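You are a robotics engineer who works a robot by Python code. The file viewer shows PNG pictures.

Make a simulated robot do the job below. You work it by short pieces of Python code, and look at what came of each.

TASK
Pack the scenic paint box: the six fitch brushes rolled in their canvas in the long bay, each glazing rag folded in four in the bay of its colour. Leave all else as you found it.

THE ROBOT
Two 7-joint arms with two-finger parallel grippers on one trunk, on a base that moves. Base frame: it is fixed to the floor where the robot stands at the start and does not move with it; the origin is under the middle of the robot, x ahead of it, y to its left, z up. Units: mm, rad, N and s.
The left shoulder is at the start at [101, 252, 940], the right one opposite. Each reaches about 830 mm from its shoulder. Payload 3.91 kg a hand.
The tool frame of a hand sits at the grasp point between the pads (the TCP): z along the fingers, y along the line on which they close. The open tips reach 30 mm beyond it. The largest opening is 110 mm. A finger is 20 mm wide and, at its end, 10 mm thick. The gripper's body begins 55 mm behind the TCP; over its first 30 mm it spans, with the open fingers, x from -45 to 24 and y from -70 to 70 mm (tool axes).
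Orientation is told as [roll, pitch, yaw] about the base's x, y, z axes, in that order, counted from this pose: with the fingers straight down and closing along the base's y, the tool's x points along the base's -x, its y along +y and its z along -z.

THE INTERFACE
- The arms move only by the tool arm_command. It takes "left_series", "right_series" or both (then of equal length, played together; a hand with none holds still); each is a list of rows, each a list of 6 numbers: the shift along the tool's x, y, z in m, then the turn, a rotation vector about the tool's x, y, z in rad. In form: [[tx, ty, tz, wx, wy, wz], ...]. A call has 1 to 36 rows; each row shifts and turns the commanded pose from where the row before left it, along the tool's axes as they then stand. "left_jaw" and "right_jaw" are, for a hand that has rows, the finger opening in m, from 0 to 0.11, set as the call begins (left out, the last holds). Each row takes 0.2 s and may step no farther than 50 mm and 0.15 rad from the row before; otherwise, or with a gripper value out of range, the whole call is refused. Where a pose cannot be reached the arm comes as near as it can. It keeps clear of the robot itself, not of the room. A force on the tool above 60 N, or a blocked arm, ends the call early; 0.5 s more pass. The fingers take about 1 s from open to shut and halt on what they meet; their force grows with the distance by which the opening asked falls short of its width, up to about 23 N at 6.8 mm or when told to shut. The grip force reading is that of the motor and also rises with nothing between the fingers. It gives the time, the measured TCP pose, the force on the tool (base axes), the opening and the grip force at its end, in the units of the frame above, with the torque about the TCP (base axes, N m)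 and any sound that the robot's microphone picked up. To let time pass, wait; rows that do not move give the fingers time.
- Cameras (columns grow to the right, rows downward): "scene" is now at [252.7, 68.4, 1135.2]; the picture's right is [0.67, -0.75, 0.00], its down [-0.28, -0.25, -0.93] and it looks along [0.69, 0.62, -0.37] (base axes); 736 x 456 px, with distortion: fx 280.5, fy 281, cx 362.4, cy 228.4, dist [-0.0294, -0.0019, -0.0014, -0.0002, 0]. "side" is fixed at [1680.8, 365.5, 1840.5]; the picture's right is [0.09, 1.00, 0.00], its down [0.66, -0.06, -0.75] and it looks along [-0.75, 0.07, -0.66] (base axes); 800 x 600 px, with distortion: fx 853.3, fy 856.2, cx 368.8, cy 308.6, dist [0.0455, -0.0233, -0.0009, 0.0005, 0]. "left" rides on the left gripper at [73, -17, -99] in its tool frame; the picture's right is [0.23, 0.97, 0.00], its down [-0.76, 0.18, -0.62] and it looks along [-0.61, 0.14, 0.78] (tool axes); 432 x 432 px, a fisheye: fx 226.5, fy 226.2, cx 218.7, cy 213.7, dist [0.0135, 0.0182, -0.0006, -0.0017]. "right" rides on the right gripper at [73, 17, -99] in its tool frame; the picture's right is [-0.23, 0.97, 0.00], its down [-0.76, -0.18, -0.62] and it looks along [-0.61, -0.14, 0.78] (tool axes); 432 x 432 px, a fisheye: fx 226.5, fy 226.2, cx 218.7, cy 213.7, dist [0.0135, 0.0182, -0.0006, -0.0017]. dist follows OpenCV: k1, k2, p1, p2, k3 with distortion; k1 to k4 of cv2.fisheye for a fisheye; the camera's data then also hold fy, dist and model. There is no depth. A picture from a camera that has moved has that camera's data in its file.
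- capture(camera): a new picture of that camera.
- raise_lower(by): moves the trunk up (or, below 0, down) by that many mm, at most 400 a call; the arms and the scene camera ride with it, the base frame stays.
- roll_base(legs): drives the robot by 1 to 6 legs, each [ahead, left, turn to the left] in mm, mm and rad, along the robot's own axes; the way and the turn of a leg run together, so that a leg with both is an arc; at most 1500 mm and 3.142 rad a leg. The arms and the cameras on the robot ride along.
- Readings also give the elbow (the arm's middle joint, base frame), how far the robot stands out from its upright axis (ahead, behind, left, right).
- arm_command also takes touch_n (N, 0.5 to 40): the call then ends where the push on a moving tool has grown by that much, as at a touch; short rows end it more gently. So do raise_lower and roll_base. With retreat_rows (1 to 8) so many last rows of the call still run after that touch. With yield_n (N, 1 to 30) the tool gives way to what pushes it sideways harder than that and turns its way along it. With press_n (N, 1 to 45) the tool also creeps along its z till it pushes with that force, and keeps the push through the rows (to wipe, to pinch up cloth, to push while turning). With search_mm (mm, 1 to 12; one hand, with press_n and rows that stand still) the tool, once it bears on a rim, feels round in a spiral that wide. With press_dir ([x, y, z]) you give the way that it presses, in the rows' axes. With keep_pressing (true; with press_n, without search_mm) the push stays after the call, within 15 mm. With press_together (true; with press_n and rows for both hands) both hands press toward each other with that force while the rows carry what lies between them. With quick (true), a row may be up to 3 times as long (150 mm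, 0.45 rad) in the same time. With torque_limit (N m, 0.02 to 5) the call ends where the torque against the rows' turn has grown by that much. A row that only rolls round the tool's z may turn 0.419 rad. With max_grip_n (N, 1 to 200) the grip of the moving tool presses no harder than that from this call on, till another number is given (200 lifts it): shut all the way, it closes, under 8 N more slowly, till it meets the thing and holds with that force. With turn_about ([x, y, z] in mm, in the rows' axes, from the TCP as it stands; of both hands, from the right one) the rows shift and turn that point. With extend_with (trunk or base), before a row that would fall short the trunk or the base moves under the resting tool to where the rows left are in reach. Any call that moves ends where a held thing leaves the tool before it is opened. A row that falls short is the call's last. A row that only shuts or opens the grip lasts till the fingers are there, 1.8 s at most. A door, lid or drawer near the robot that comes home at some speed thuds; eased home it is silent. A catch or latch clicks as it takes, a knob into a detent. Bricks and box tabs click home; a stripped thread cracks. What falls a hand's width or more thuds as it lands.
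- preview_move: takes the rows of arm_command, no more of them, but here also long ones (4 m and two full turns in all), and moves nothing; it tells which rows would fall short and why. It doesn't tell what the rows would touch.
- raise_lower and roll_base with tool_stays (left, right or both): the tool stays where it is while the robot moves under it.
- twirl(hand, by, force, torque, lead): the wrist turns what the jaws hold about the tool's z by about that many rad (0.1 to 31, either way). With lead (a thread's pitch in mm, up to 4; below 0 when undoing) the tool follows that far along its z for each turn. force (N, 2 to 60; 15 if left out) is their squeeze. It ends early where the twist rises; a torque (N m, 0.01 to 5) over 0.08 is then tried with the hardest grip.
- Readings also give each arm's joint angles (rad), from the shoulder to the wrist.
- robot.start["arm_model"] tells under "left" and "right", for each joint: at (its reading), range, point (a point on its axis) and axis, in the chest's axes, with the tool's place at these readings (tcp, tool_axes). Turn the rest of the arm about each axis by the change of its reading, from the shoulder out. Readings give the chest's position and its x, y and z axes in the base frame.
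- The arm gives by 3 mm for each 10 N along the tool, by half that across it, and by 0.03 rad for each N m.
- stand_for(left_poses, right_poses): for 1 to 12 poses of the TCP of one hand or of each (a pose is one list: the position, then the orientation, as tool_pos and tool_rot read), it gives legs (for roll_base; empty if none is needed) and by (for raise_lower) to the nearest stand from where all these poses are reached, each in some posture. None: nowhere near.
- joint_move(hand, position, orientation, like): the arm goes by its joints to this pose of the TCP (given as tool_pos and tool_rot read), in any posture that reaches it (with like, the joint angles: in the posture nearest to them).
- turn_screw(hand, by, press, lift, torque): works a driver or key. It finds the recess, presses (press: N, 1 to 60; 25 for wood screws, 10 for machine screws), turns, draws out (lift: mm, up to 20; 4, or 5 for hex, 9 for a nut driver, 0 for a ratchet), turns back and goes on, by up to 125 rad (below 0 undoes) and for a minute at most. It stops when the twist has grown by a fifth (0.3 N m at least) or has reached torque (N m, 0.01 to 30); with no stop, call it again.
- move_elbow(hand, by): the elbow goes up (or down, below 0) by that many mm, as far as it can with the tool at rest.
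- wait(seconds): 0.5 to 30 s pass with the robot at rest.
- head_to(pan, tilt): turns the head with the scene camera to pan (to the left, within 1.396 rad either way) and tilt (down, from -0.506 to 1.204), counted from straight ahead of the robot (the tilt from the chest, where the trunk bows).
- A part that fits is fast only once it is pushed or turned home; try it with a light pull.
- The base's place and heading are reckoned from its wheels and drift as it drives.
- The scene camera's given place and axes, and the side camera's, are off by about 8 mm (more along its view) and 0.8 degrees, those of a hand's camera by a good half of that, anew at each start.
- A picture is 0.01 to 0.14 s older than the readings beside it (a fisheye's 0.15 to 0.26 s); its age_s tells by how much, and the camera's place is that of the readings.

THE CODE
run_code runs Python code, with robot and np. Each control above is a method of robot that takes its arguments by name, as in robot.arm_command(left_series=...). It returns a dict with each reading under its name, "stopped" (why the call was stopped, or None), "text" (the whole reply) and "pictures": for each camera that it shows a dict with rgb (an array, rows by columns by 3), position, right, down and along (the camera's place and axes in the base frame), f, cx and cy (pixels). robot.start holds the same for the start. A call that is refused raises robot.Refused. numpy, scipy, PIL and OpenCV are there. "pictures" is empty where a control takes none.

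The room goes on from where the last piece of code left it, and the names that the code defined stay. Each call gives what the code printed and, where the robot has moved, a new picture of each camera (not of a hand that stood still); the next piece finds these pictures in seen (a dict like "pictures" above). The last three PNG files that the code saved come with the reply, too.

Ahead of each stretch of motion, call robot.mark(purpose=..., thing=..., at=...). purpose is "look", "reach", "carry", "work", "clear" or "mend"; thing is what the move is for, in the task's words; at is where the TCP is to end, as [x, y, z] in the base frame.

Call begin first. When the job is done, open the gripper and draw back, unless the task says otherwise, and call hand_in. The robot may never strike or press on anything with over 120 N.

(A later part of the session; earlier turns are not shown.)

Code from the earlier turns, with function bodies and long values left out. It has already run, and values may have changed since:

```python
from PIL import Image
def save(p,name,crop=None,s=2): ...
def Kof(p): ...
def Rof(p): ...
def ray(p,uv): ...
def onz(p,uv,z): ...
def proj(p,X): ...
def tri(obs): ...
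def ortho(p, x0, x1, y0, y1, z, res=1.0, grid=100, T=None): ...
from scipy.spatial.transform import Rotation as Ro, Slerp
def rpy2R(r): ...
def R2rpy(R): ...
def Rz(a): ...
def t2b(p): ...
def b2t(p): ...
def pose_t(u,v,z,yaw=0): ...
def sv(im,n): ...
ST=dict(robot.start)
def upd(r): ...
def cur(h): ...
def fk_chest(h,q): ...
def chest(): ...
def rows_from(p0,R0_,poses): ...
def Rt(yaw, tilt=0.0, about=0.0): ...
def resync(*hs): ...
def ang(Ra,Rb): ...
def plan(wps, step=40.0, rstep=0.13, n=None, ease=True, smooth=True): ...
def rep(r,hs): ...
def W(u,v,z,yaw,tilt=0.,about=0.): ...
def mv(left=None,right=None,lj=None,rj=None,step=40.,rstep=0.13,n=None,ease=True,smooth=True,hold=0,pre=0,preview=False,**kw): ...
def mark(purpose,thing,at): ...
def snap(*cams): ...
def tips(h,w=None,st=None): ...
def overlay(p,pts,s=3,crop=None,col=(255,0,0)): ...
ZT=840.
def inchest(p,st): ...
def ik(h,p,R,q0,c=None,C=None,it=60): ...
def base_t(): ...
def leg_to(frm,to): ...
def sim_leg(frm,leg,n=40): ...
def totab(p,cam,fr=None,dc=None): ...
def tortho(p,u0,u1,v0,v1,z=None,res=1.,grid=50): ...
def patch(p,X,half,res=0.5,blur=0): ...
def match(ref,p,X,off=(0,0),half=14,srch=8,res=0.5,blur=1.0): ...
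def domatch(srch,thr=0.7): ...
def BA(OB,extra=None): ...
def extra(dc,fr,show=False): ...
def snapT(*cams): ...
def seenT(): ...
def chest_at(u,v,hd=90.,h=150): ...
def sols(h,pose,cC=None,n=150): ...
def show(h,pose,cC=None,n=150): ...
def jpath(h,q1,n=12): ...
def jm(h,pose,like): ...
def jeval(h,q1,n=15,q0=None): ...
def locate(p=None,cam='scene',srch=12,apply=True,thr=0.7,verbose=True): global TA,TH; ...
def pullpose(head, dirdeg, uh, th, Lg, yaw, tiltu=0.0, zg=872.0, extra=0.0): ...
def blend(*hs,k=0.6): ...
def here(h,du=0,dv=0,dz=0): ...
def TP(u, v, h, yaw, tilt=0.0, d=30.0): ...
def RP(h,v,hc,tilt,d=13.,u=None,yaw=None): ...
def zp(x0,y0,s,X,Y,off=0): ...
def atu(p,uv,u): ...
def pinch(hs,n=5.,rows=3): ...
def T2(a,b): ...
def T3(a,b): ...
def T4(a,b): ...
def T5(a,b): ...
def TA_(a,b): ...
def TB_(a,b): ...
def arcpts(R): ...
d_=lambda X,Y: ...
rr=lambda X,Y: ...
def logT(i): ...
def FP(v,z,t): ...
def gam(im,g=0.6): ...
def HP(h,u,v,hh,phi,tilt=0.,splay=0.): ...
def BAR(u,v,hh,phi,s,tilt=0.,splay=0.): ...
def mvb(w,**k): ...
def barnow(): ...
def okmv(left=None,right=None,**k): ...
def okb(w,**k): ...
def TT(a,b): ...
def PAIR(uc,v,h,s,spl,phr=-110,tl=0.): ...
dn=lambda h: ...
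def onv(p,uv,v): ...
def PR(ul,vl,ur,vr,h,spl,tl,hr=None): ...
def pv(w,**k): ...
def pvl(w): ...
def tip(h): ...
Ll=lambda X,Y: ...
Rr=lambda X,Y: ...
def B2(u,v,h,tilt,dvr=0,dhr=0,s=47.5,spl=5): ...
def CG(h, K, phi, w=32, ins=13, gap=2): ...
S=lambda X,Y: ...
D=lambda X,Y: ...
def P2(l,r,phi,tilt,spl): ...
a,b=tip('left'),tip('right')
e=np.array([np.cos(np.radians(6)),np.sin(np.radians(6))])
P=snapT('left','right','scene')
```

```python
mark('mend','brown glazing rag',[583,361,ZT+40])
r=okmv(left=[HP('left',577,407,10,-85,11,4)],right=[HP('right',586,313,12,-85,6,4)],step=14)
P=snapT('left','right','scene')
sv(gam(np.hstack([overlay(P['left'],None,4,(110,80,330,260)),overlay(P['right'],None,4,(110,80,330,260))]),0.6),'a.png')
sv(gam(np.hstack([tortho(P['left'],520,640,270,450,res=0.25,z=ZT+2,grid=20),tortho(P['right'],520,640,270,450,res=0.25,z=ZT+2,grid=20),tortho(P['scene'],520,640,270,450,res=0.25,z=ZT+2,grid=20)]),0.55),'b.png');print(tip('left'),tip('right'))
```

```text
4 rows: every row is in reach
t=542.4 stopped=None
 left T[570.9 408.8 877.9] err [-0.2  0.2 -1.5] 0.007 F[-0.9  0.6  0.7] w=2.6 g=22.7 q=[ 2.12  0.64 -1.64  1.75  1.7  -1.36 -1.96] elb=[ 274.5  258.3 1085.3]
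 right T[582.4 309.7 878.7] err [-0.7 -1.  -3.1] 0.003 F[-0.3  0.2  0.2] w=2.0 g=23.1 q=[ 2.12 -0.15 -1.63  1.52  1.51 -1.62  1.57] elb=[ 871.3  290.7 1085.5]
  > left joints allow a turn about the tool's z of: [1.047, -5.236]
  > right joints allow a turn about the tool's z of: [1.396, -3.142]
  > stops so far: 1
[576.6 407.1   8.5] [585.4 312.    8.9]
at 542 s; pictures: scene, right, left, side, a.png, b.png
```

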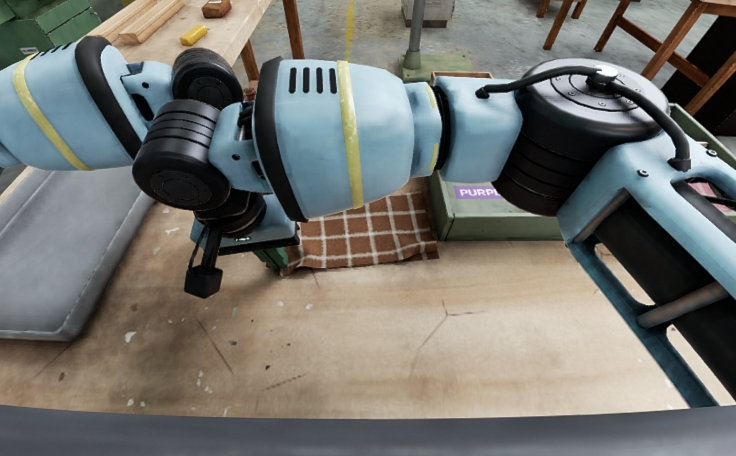

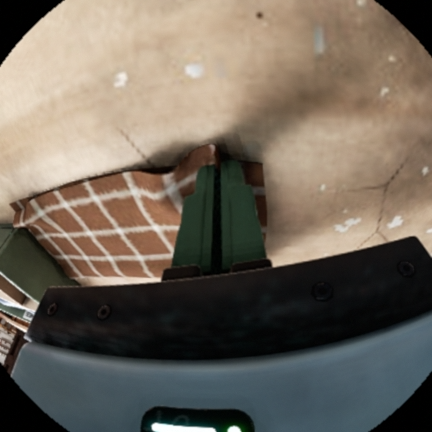

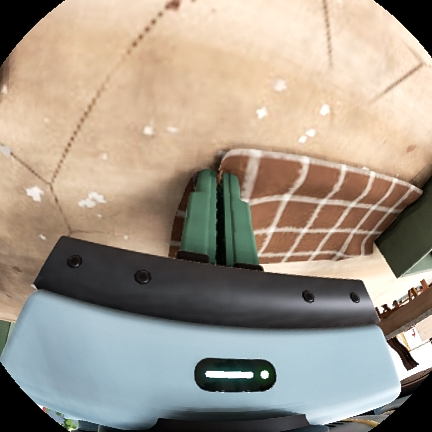

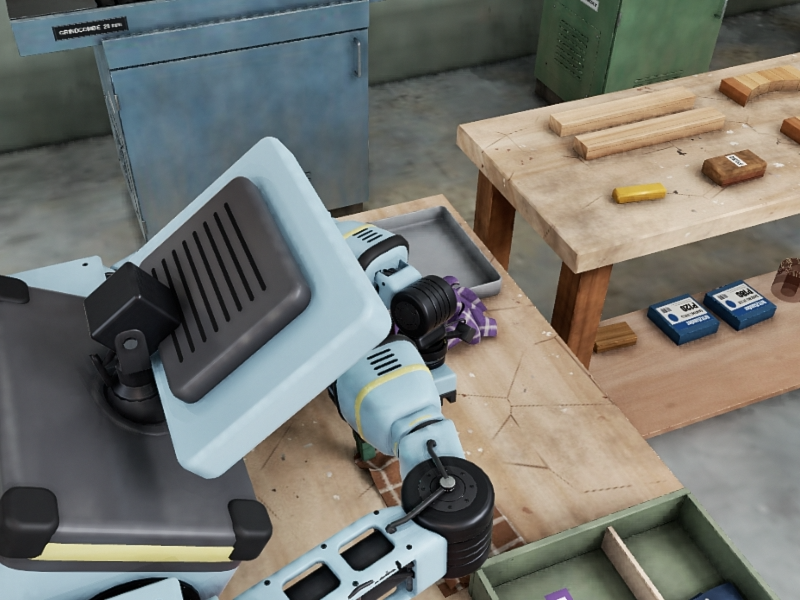

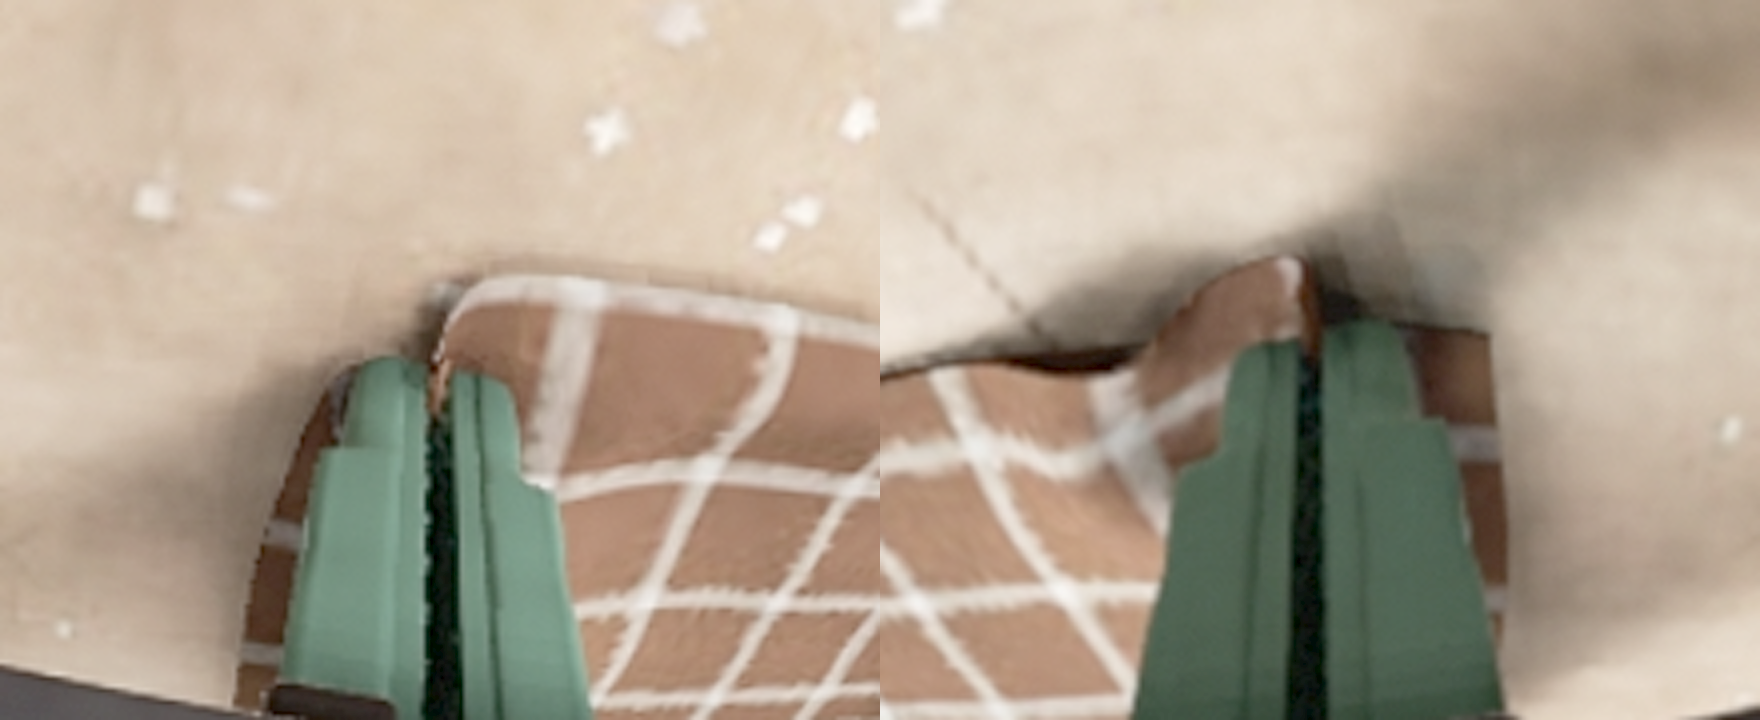

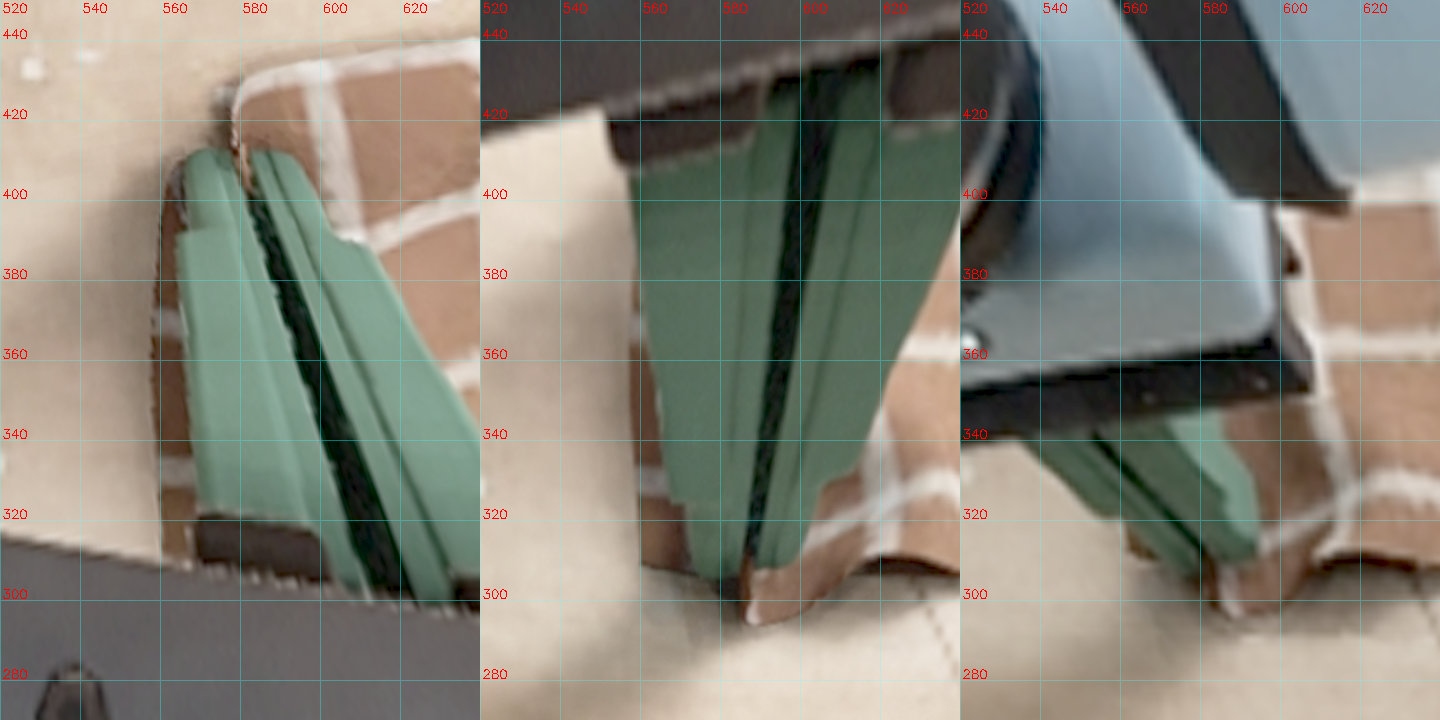

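```python
r=okmv(right=[HP('right',590,321,12,-86,4,4)],n=1)
r=mv(right=[],hold=2,rj=44)
P=snapT('right')
sv(gam(np.hstack([overlay(P['right'],None,4,(110,80,330,260)),tortho(P['right'],520,640,270,450,res=0.25,z=ZT+3,grid=20)]),0.6),'a.png');print(tip('left'),tip('right'))
```

```text
1 rows: every row is in reach
t=543.1 stopped=None
 right T[587.3 318.9 878.5] err [-0.8  0.2 -3.4] 0.003 F[-1.2 -0.2 -0.1] w=2.0 g=23.1 q=[ 2.11 -0.11 -1.62  1.53  1.51 -1.6   1.56] elb=[ 882.5  293.  1083.2]
  > right joints allow a turn about the tool's z of: [1.396, -3.142]
  > stops so far: 1
t=544.0 stopped=None
 right T[587.1 318.8 878.4] err [-1.   0.  -3.5] 0.007 F[-0.1 -0.1  0.7] w=43.9 g=0.2 q=[ 2.11 -0.11 -1.62  1.53  1.51 -1.6   1.56] elb=[ 882.5  293.  1083.2]
  > right joints allow a turn about the tool's z of: [1.396, -3.142]
  > stops so far: 1
[576.7 407.1   8.4] [589.2 320.9   8.5]
at 544 s; pictures: scene, right, side, a.png
```

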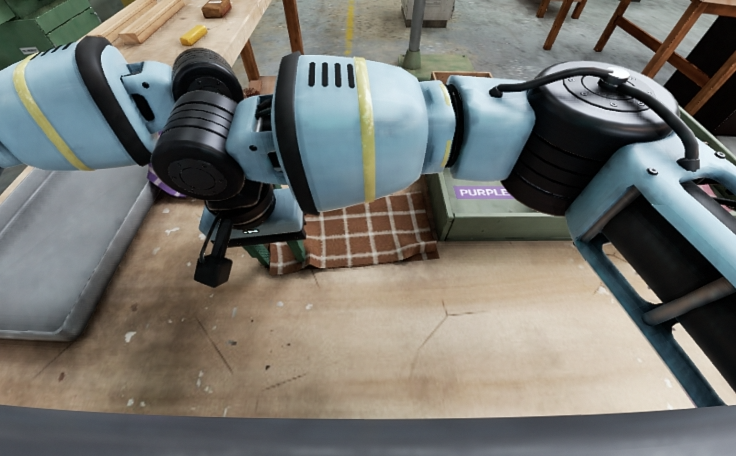

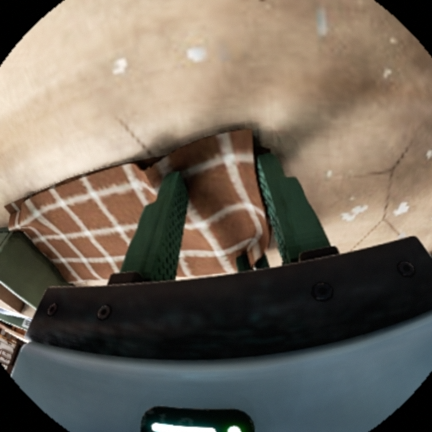

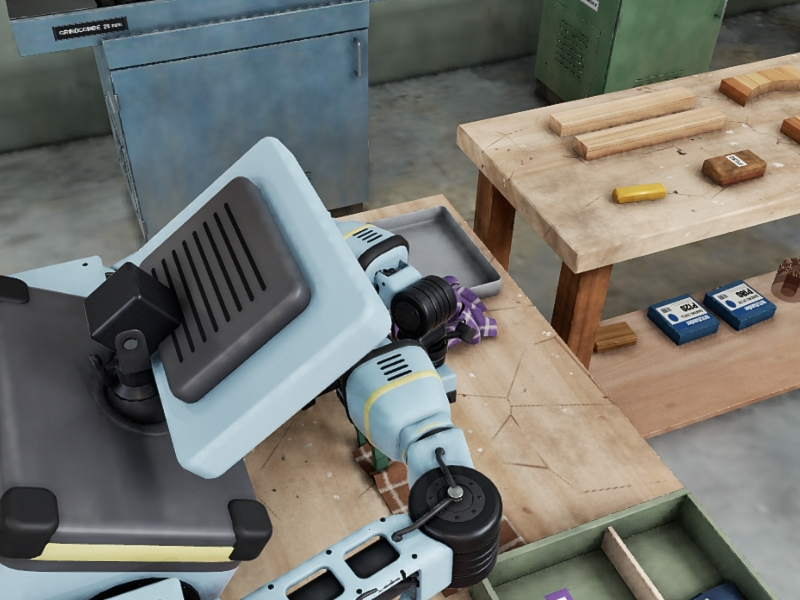

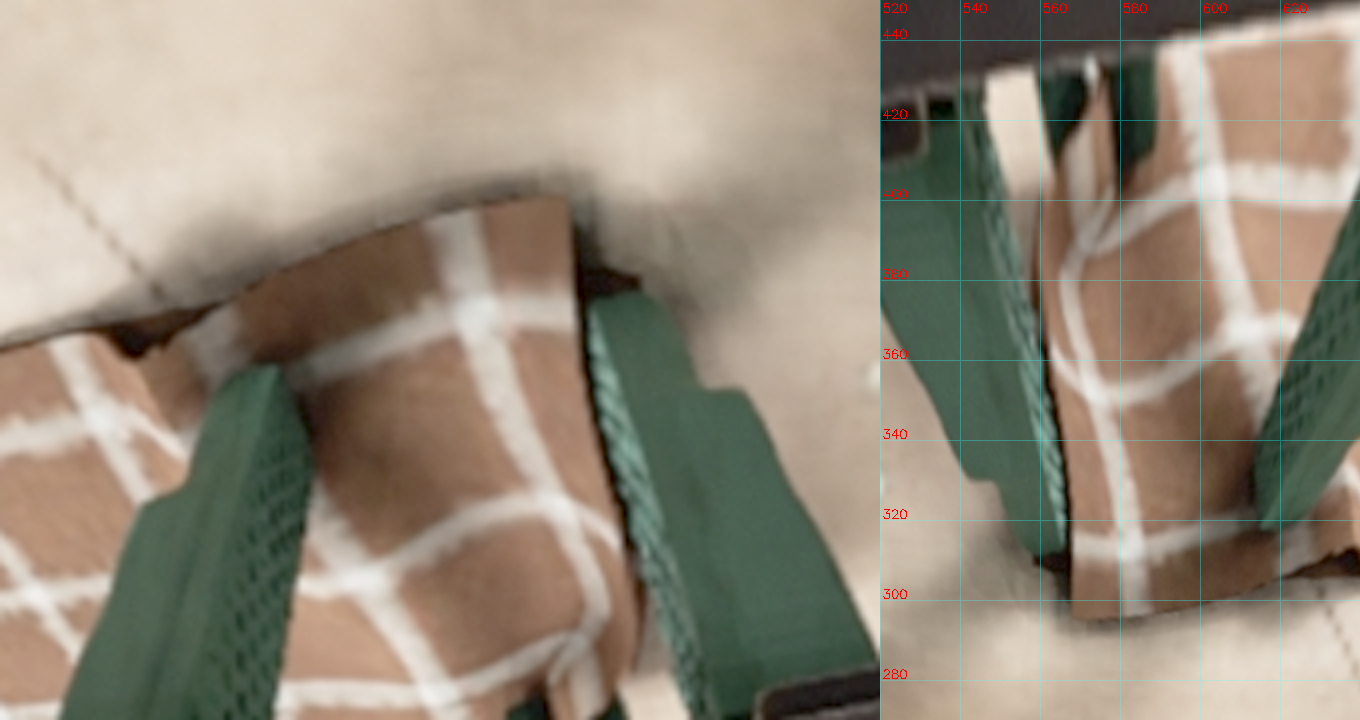

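```python
e=np.array([np.cos(np.radians(4)),np.sin(np.radians(4))])
r=mv(right=[HP('right',588.5,321,8,-86,4,3)],n=1,hold=2,press_n=7)
b=tip('right');print(b)
r=mv(right=[HP('right',*(b[:2]+10*e),b[2]-0.8,-86,5.5,3)],n=1,hold=2,press_n=7,rj=24)
P=snapT('right');print(tip('right'))
sv(gam(overlay(P['right'],None,6,(130,100,310,240)),0.55),'a.png')
```

```text
t=545.0 stopped=None
 right T[586.7 319.3 874. ] err [ 0.1  0.  -3.9] 0.007 F[2.  0.  8.9] w=43.3 g=0.1 q=[ 2.1  -0.11 -1.62  1.51  1.51 -1.59  1.54] elb=[ 884.5  294.1 1079.8]
  > right joints allow a turn about the tool's z of: [1.396, -4.538]
  > stops so far: 1
  resync right
[588.5 320.9   4.1]
t=545.8 stopped=None
 right T[594.3 320.7 872.2] err [-1.4  0.9 -0.9] 0.003 F[-2.3  0.3  6.3] w=23.8 g=0.7 q=[ 2.1  -0.11 -1.62  1.52  1.51 -1.61  1.55] elb=[ 884.4  293.5 1079.8]
  > right joints allow a turn about the tool's z of: [1.396, -4.538]
  > stops so far: 1
  resync right
[597.1 322.4   2.4]
at 546 s; pictures: scene, right, side, a.png
```

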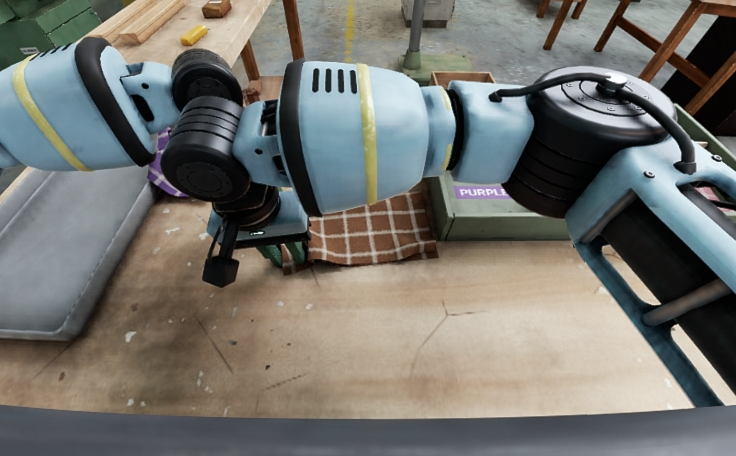

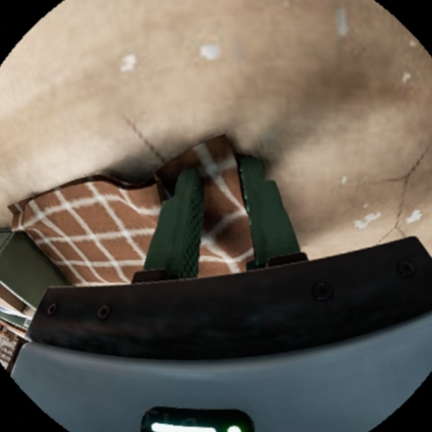

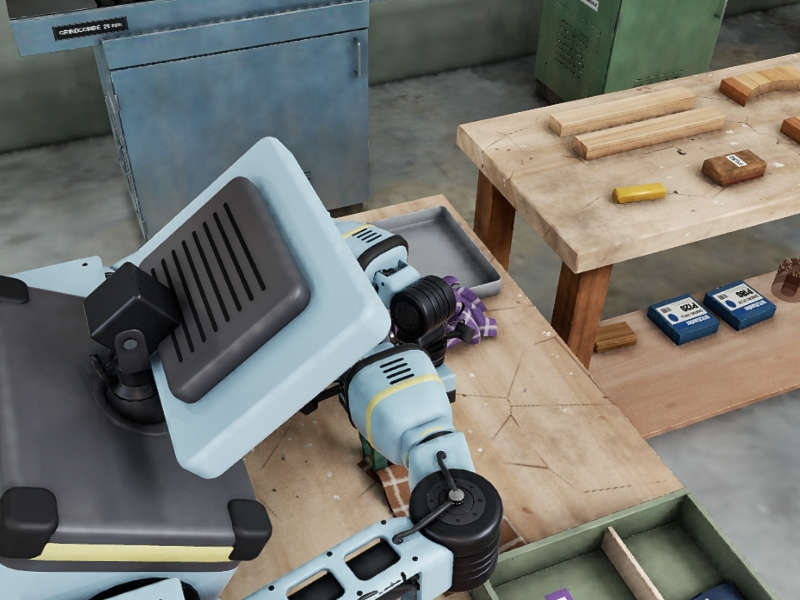

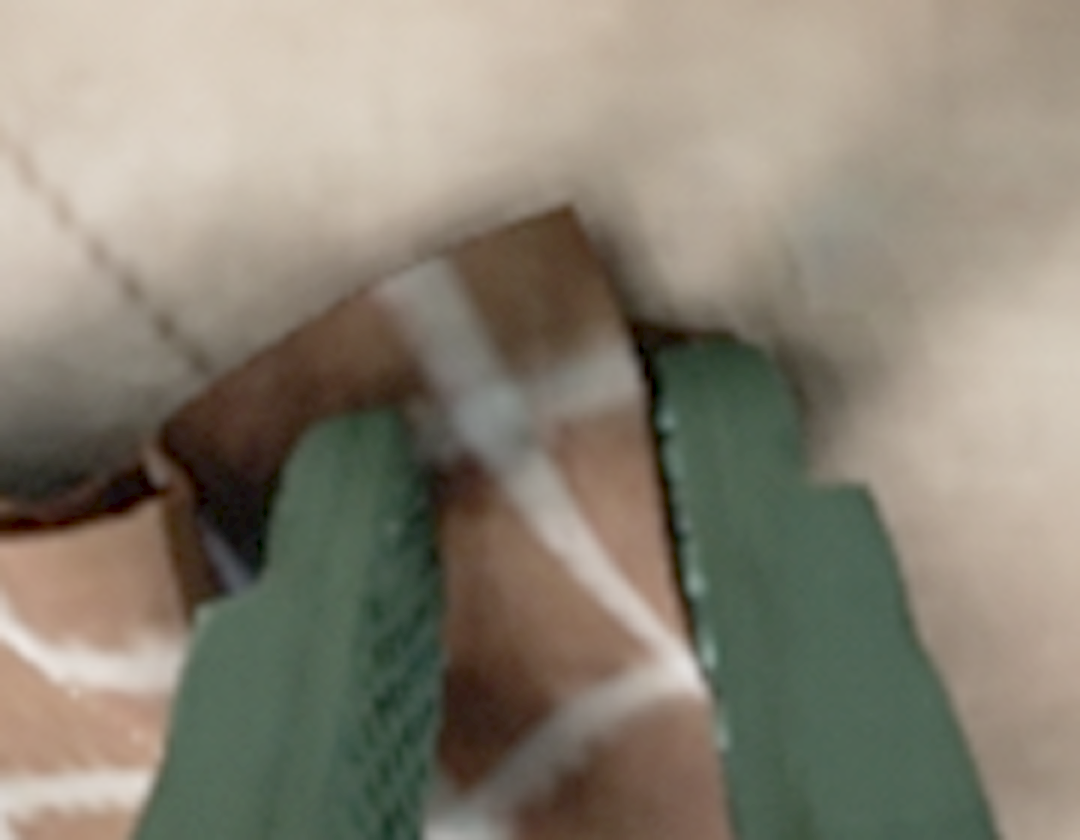

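```python
b=tip('right')
r=mv(right=[HP('right',*(b[:2]-10*e),b[2]+0.5,-86,5,3)],n=1,hold=2,press_n=5,rj=44)
P=snapT('right');print(tip('right'))
sv(gam(np.hstack([overlay(P['right'],None,4,(110,80,330,260)),tortho(P['right'],520,660,270,450,res=0.25,z=ZT+3,grid=20)]),0.6),'a.png')
```

```text
t=547.0 stopped=None
 right T[585.8 320.6 875.1] err [1.2 0.7 2.4] 0.010 F[1.  0.4 5.2] w=43.7 g=0.2 q=[ 2.1  -0.13 -1.62  1.5   1.5  -1.61  1.55] elb=[ 876.1  296.3 1079.3]
  > right joints allow a turn about the tool's z of: [1.396, -4.538]
  > stops so far: 1
  resync right
[588.5 322.6   5.3]
at 547 s; pictures: scene, right, side, a.png
```

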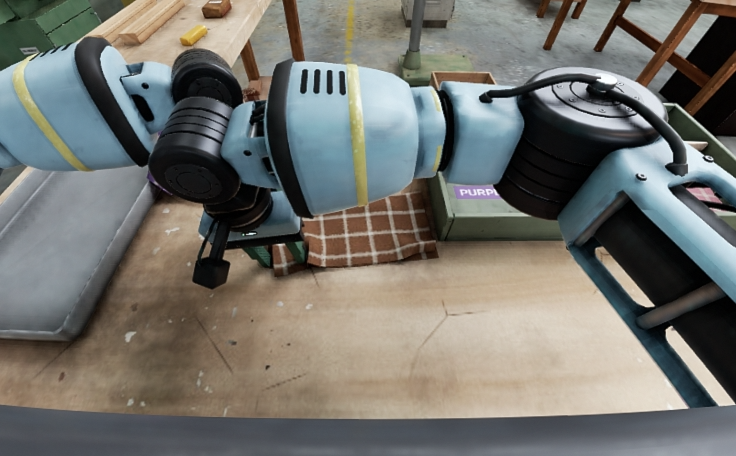

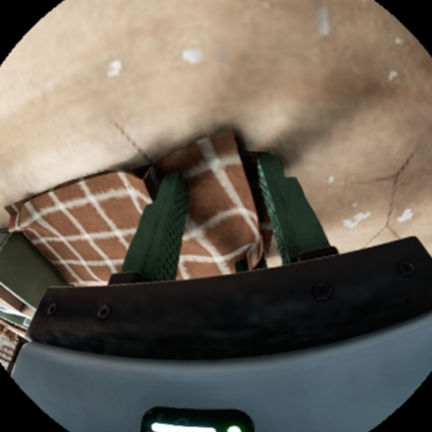

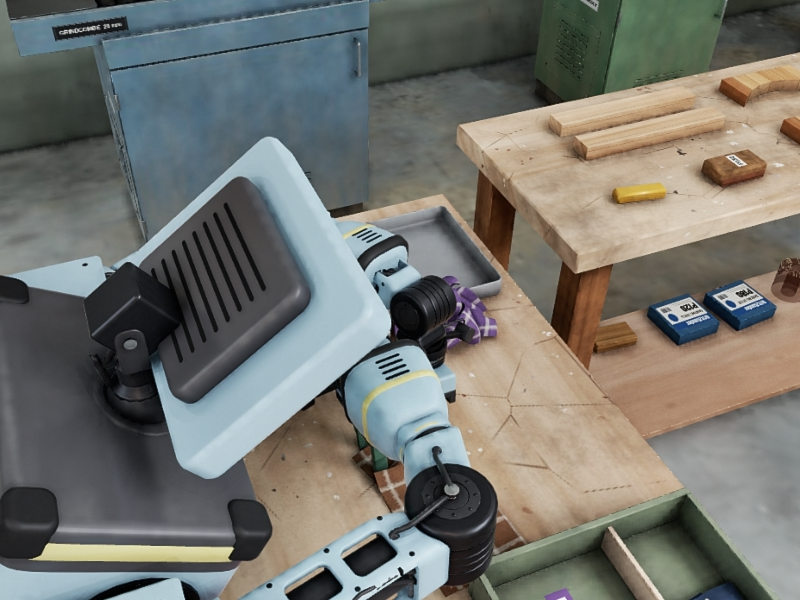

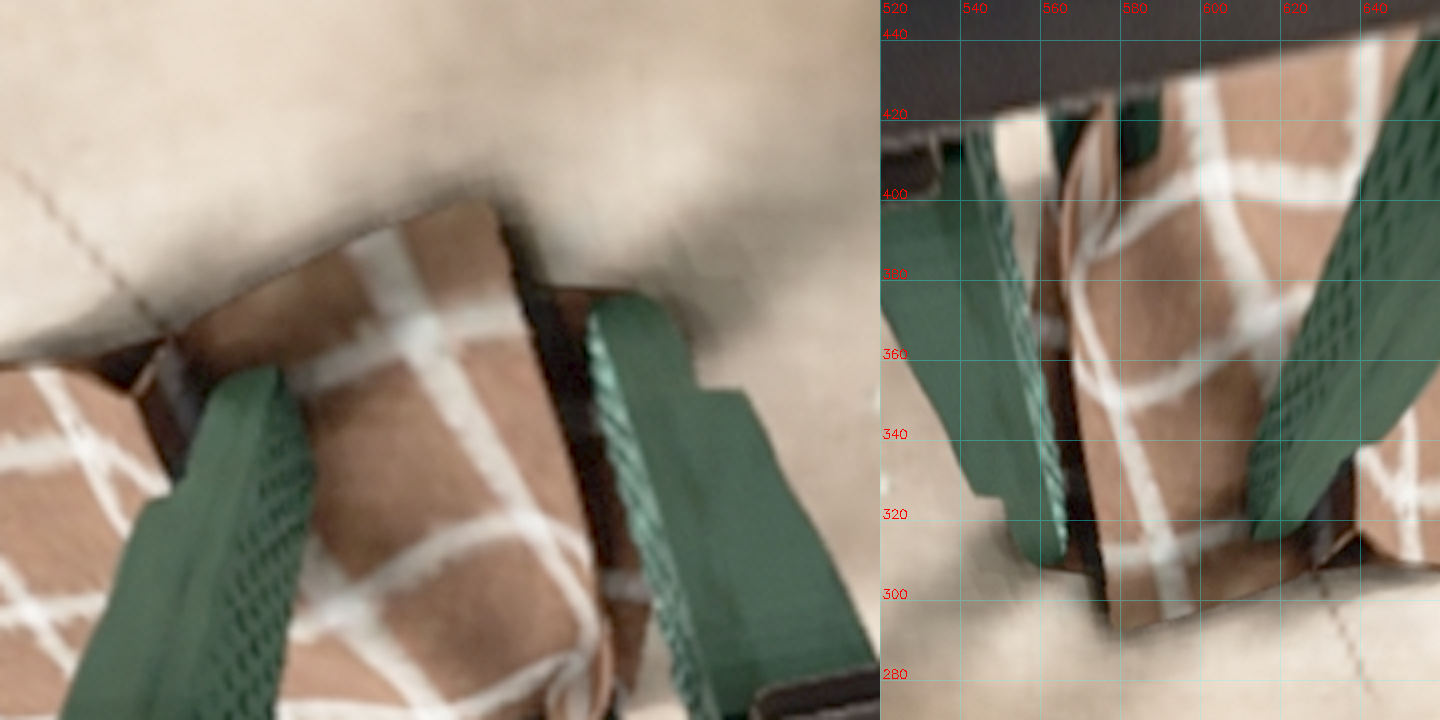

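```python
b=tip('right')
r=mv(right=[HP('right',b[0],b[1],3.2,-86,0.5,2)],n=1,hold=2,press_n=8)
b=tip('right');print(b,np.degrees(Ro.from_matrix(HP('right',0,0,0,-86,0,0)[1].T@cur('right')[1]).as_rotvec()))
r=mv(right=[HP('right',*(b[:2]+6*e),b[2]-0.8,-86,0.5,2)],n=1,hold=2,press_n=8,rj=22)
P=snapT('right');print(tip('right'))
sv(gam(overlay(P['right'],None,6,(130,100,310,240)),0.55),'a.png')
```

```text
t=547.7 stopped=None
 right T[587.6 319.6 872.4] err [-0.7 -2.  -0.8] 0.007 F[0.6 0.7 6.9] w=43.9 g=0.8 q=[ 2.07 -0.08 -1.59  1.54  1.5  -1.56  1.54] elb=[ 894.5  294.8 1070.7]
  > right joints allow a turn about the tool's z of: [1.396, -4.538]
  > stops so far: 1
  resync right
[587.9 320.7   2.4] [ 0.7 -2.1 -0.3]
t=548.5 stopped=None
 right T[595.4 321.3 872.2] err [1.8 1.3 0.6] 0.008 F[1.2 0.6 6.9] w=20.2 g=0.2 q=[ 2.07 -0.05 -1.59  1.57  1.5  -1.55  1.54] elb=[ 903.2  298.3 1067.4]
  > right joints allow a turn about the tool's z of: [1.396, -4.538]
  > stops so far: 1
  resync right
[595.5 322.3   2.2]
at 549 s; pictures: scene, right, side, a.png
```

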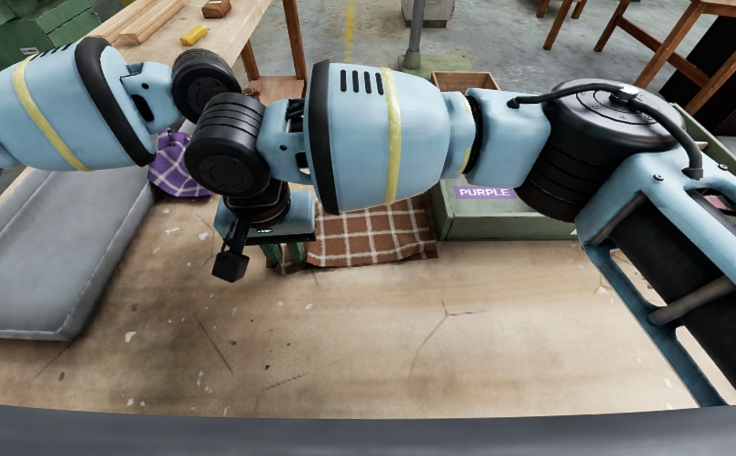

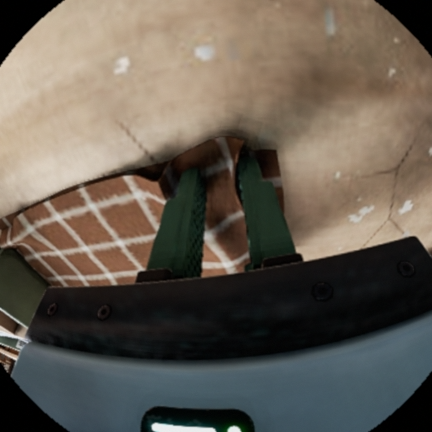

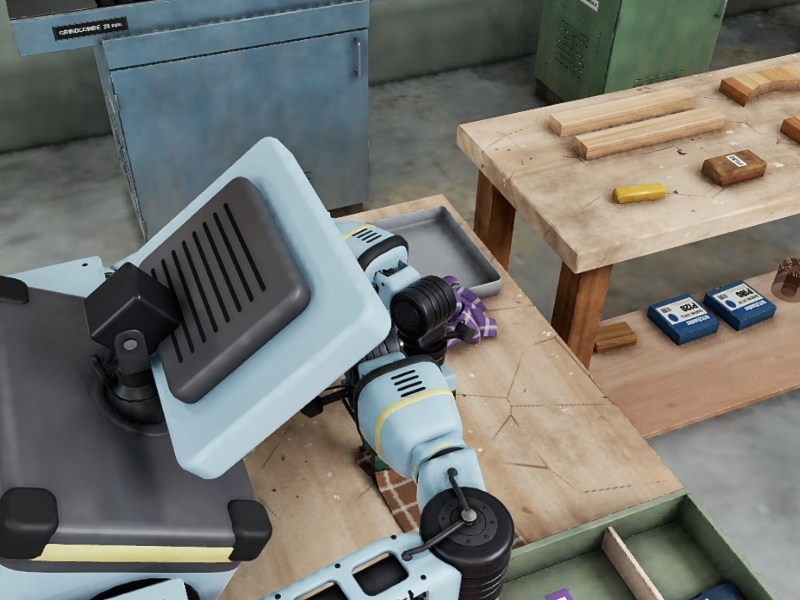

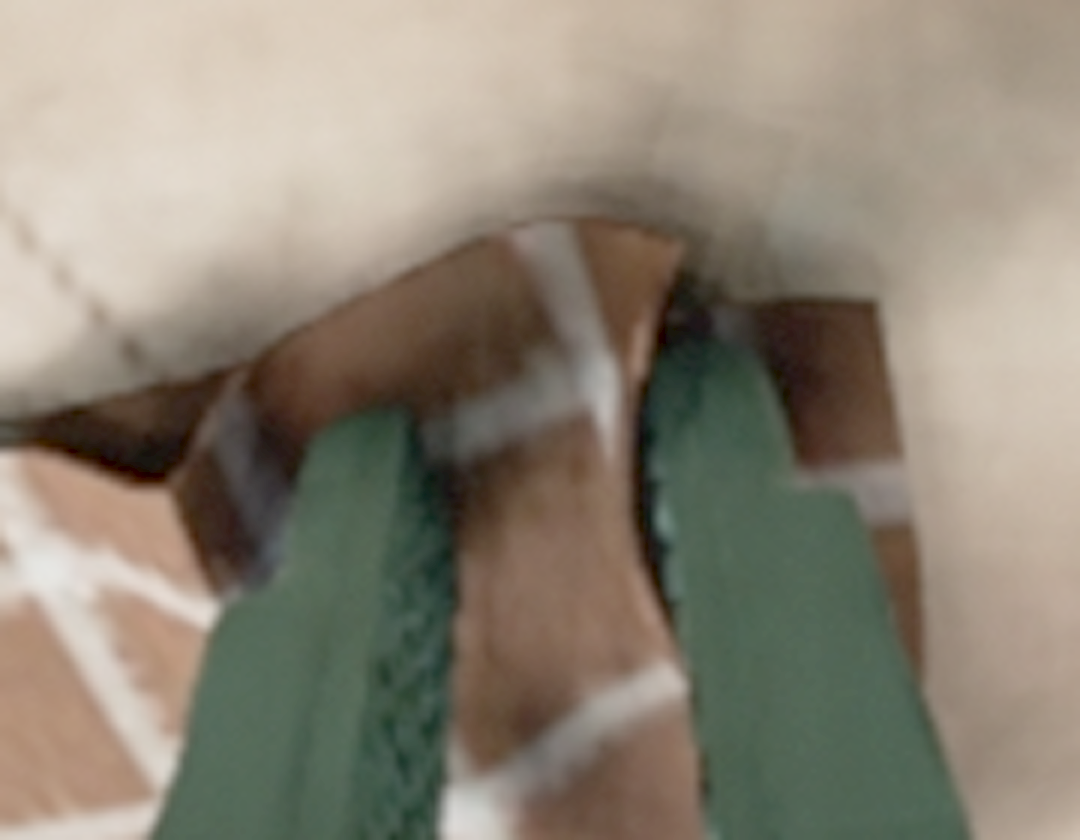

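```python
def share(h,w):
    # load on outer and inner finger from force and torque
    p,R=cur(h);F=np.array(ST[h+'_contact_force']);T=np.array(ST[h+'_torque'])*1000
    sg=-1 if h=='left' else 1
    T=T-np.cross(R[:,2]*30,F)
    Ft=R.T@F;Tt=R.T@T
    y=Tt[0]/Ft[2]   # place of the load along the tool's y
    return round(float(-Ft[2]),1),round(float(y),1),round(float(-Tt[1]/Ft[2]),1),np.round(b2t(p+R[:,1]*y)-b2t(p),1)
r=mv(right=[HP('right',592,322,8,-86,2.4,1.5)],n=1)
r=mv(right=[HP('right',590.5,322,8,-86,2.4,1.5)],n=1,rj=45)
r=mv(right=[HP('right',590.5,322,4,-86,2.4,1.5)],n=1,hold=4,press_n=18)
print(tip('right'),share('right',45),ST['right_torque'],np.degrees(Ro.from_matrix(HP('right',0,0,0,-86,0,0)[1].T@cur('right')[1]).as_rotvec()))
P=snapT('right')
sv(gam(np.hstack([overlay(P['right'],None,4,(110,80,330,260)),tortho(P['right'],520,660,270,450,res=0.25,z=ZT+3,grid=20)]),0.6),'a.png')
```

```text
t=549.4 stopped=None
 right T[589.  320.9 875.5] err [-1.8 -0.2 -2.5] 0.004 F[0.1 1.  0.5] w=22.5 g=0.2 q=[ 2.08 -0.09 -1.59  1.52  1.51 -1.59  1.52] elb=[ 887.9  296.6 1074.4]
  > right joints allow a turn about the tool's z of: [1.396, -3.316]
  > stops so far: 1
t=550.1 stopped=None
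 right T[588.3 321.6 874.5] err [-1.   0.5 -3.5] 0.007 F[-0.7  0.8 -0.2] w=45.3 g=0.1 q=[ 2.08 -0.1  -1.59  1.51  1.51 -1.59  1.52] elb=[ 890.7  293.  1074. ]
  > right joints allow a turn about the tool's z of: [1.396, -3.316]
  > stops so far: 1
t=551.3 stopped=None
 right T[587.6 321.3 873.1] err [-1.7  0.2 -0.9] 0.012 F[ 3.4  0.  18.8] w=44.9 g=0.0 q=[ 2.07 -0.09 -1.59  1.51  1.5  -1.58  1.52] elb=[ 889.1  294.  1068.3]
  > right joints allow a turn about the tool's z of: [1.396, -4.538]
  > stops so far: 1
  resync right
[588.5 322.2   3.1] (18.7, 23.3, 7.0, array([-23.2,  -1.7,  -0.7])) [-0.23, 0.25, -0.01] [ 1.8 -1.6 -0.3]
at 551 s; pictures: scene, right, side, a.png
```

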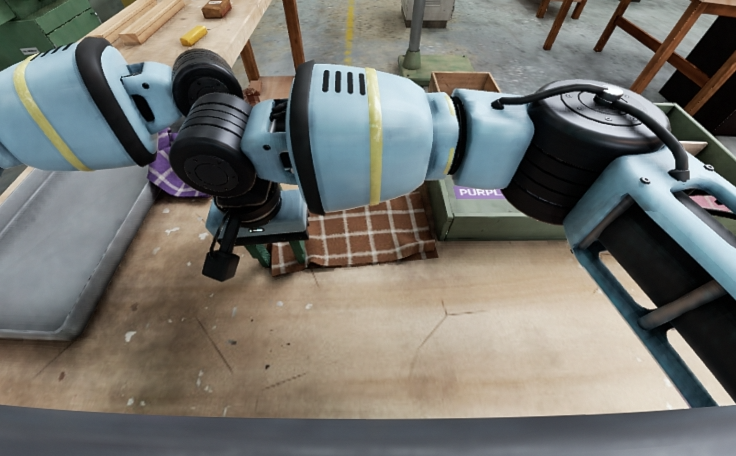

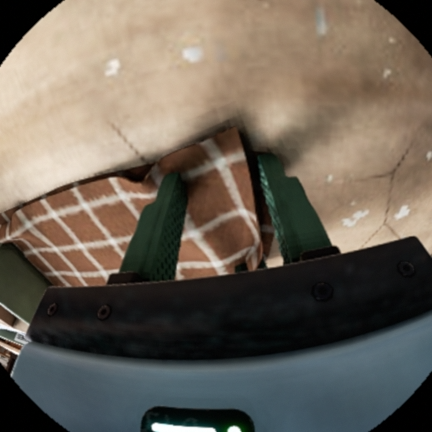

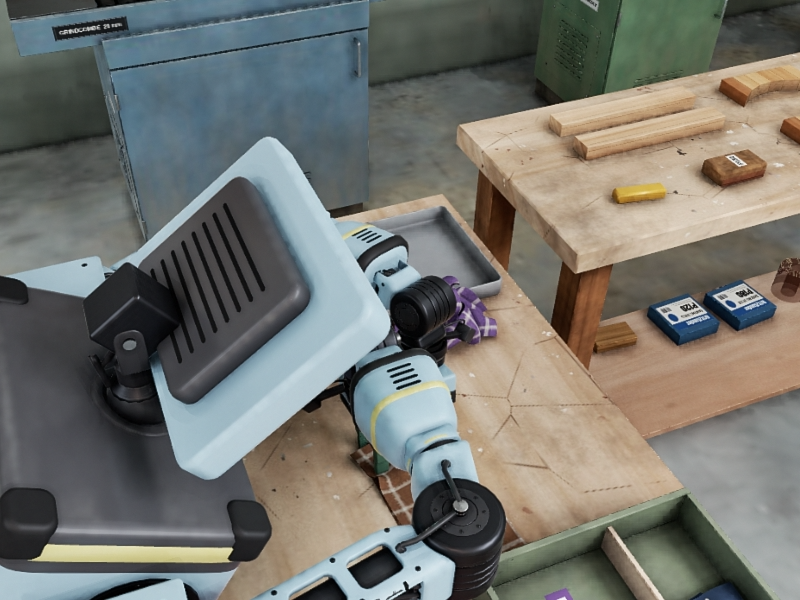

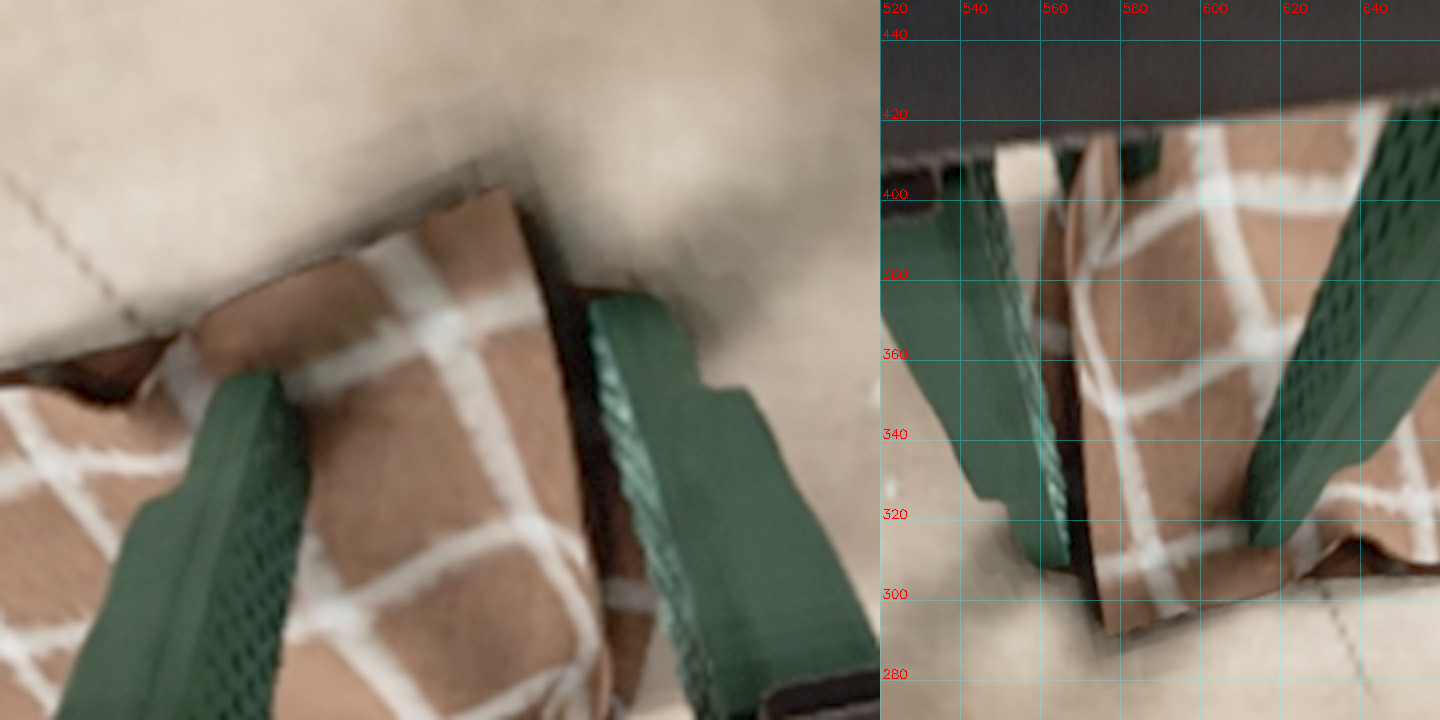

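```python
import inspect
print(tip('left'),tip('right'))
```

```text
[576.8 405.    9.1] [588.5 322.2   3.1]
at 551 s; pictures: none, as the robot has not moved
```

```python
P=snapT('right','left','scene','side')
sv(overlay(P['right'],None,2,None) if False else np.array(Image.fromarray(P['right']['rgb']).resize((1000,1000),Image.LANCZOS)),'a.png')
sv(tortho(P['scene'],500,900,230,500,z=ZT+3,res=0.4,grid=50),'b.png')
sv(tortho(P['side'],500,900,230,500,z=ZT+3,res=0.4,grid=50),'c.png')
print(share('right',45))
```

```text
(18.7, 23.3, 7.0, array([-23.2,  -1.7,  -0.7]))
at 551 s; pictures: a.png, b.png, c.png
```

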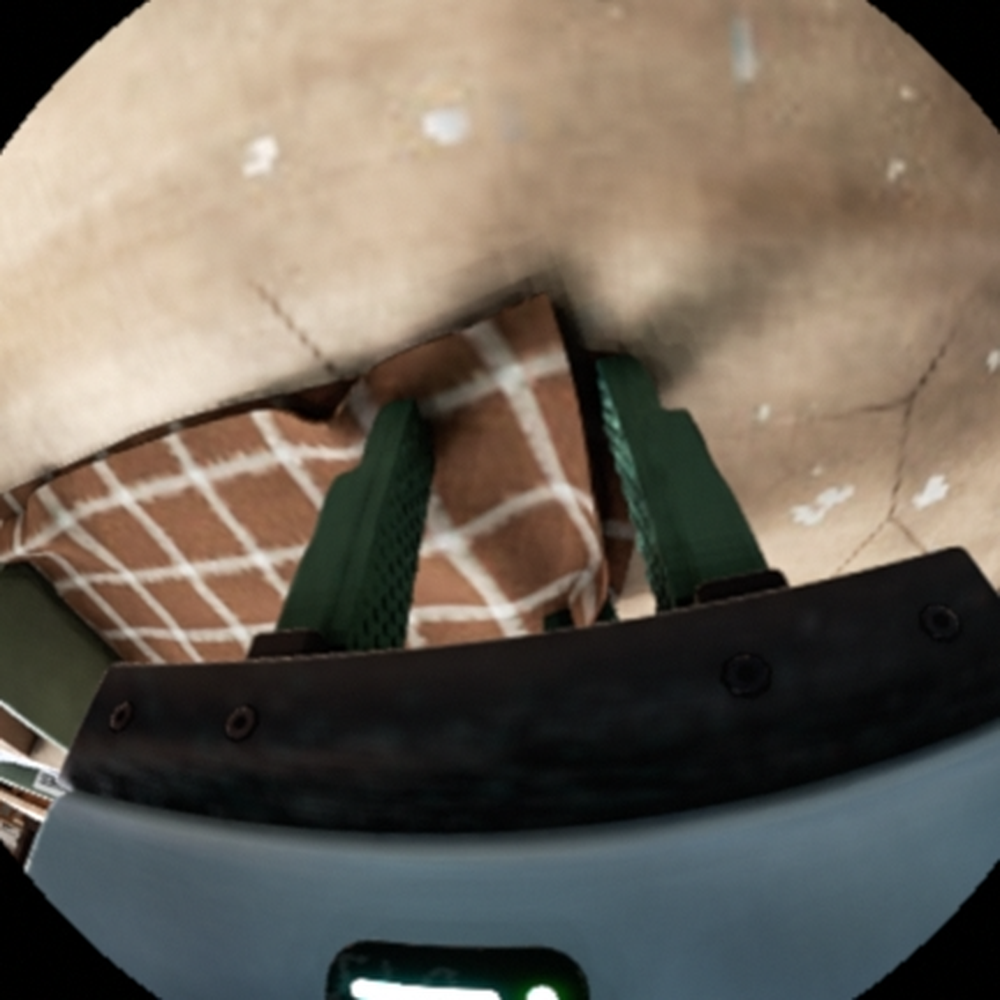

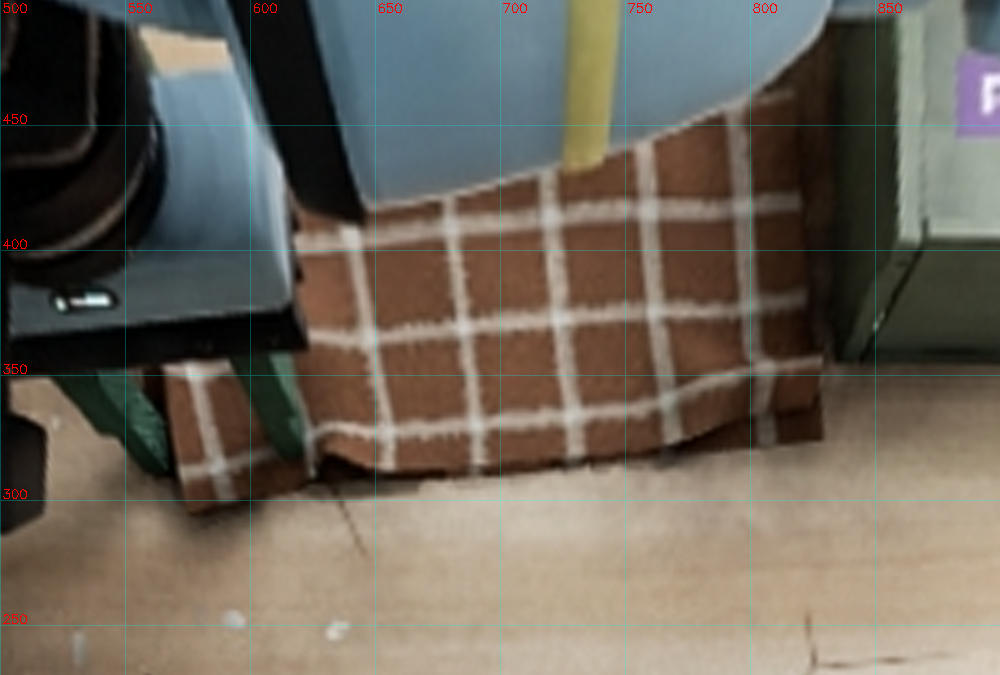

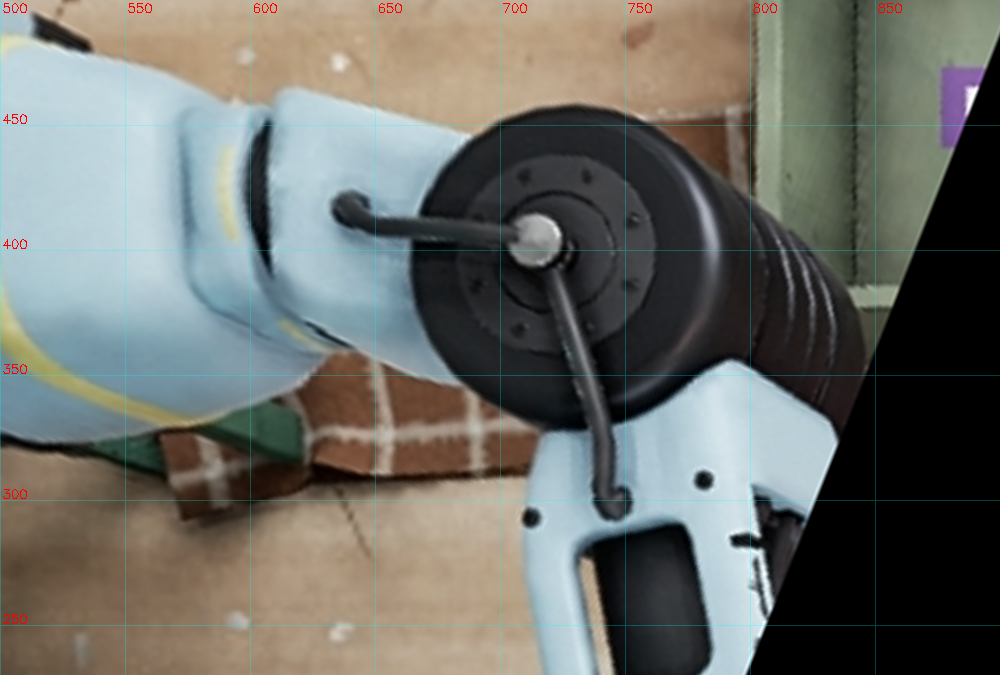

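```python
def hpar(h):
    # phi, tilt, splay of the measured pose
    from scipy.optimize import least_squares
    p,R=cur(h)
    f=lambda x:Ro.from_matrix(HP(h,0,0,0,*x)[1].T@R).as_rotvec()
    best=min((least_squares(f,[a,0,0]) for a in(-90,0,90)),key=lambda s:s.cost)
    return np.round(best.x,2)
print(hpar('right'),hpar('left'))
resync('right')
mark('reach','brown rag',[588.5,322,ZT+3])
t=tip('right');a=hpar('right')
r=mv(right=[HP('right',*t,a[0],a[1]-0.8,a[2])],n=1,hold=2,press_n=18)
print(hpar('right'),tip('right'),share('right',45))
```

```text
[-85.7   1.8   1.6] [-85.   10.6   4. ]
t=552.1 stopped=None
 right T[588.  321.3 873. ] err [-0.  -0.1 -0.1] 0.005 F[ 0.3  0.2 16.7] w=45.1 g=0.1 q=[ 2.07 -0.09 -1.59  1.52  1.5  -1.58  1.52] elb=[ 890.   295.3 1069. ]
  > right joints allow a turn about the tool's z of: [1.396, -4.538]
  > stops so far: 1
  resync right
[-85.8   1.3   1.6] [588.6 322.2   3. ] (16.7, 13.4, 6.1, array([-13.3,  -1. ,  -0.3]))
at 552 s; pictures: scene, side
```

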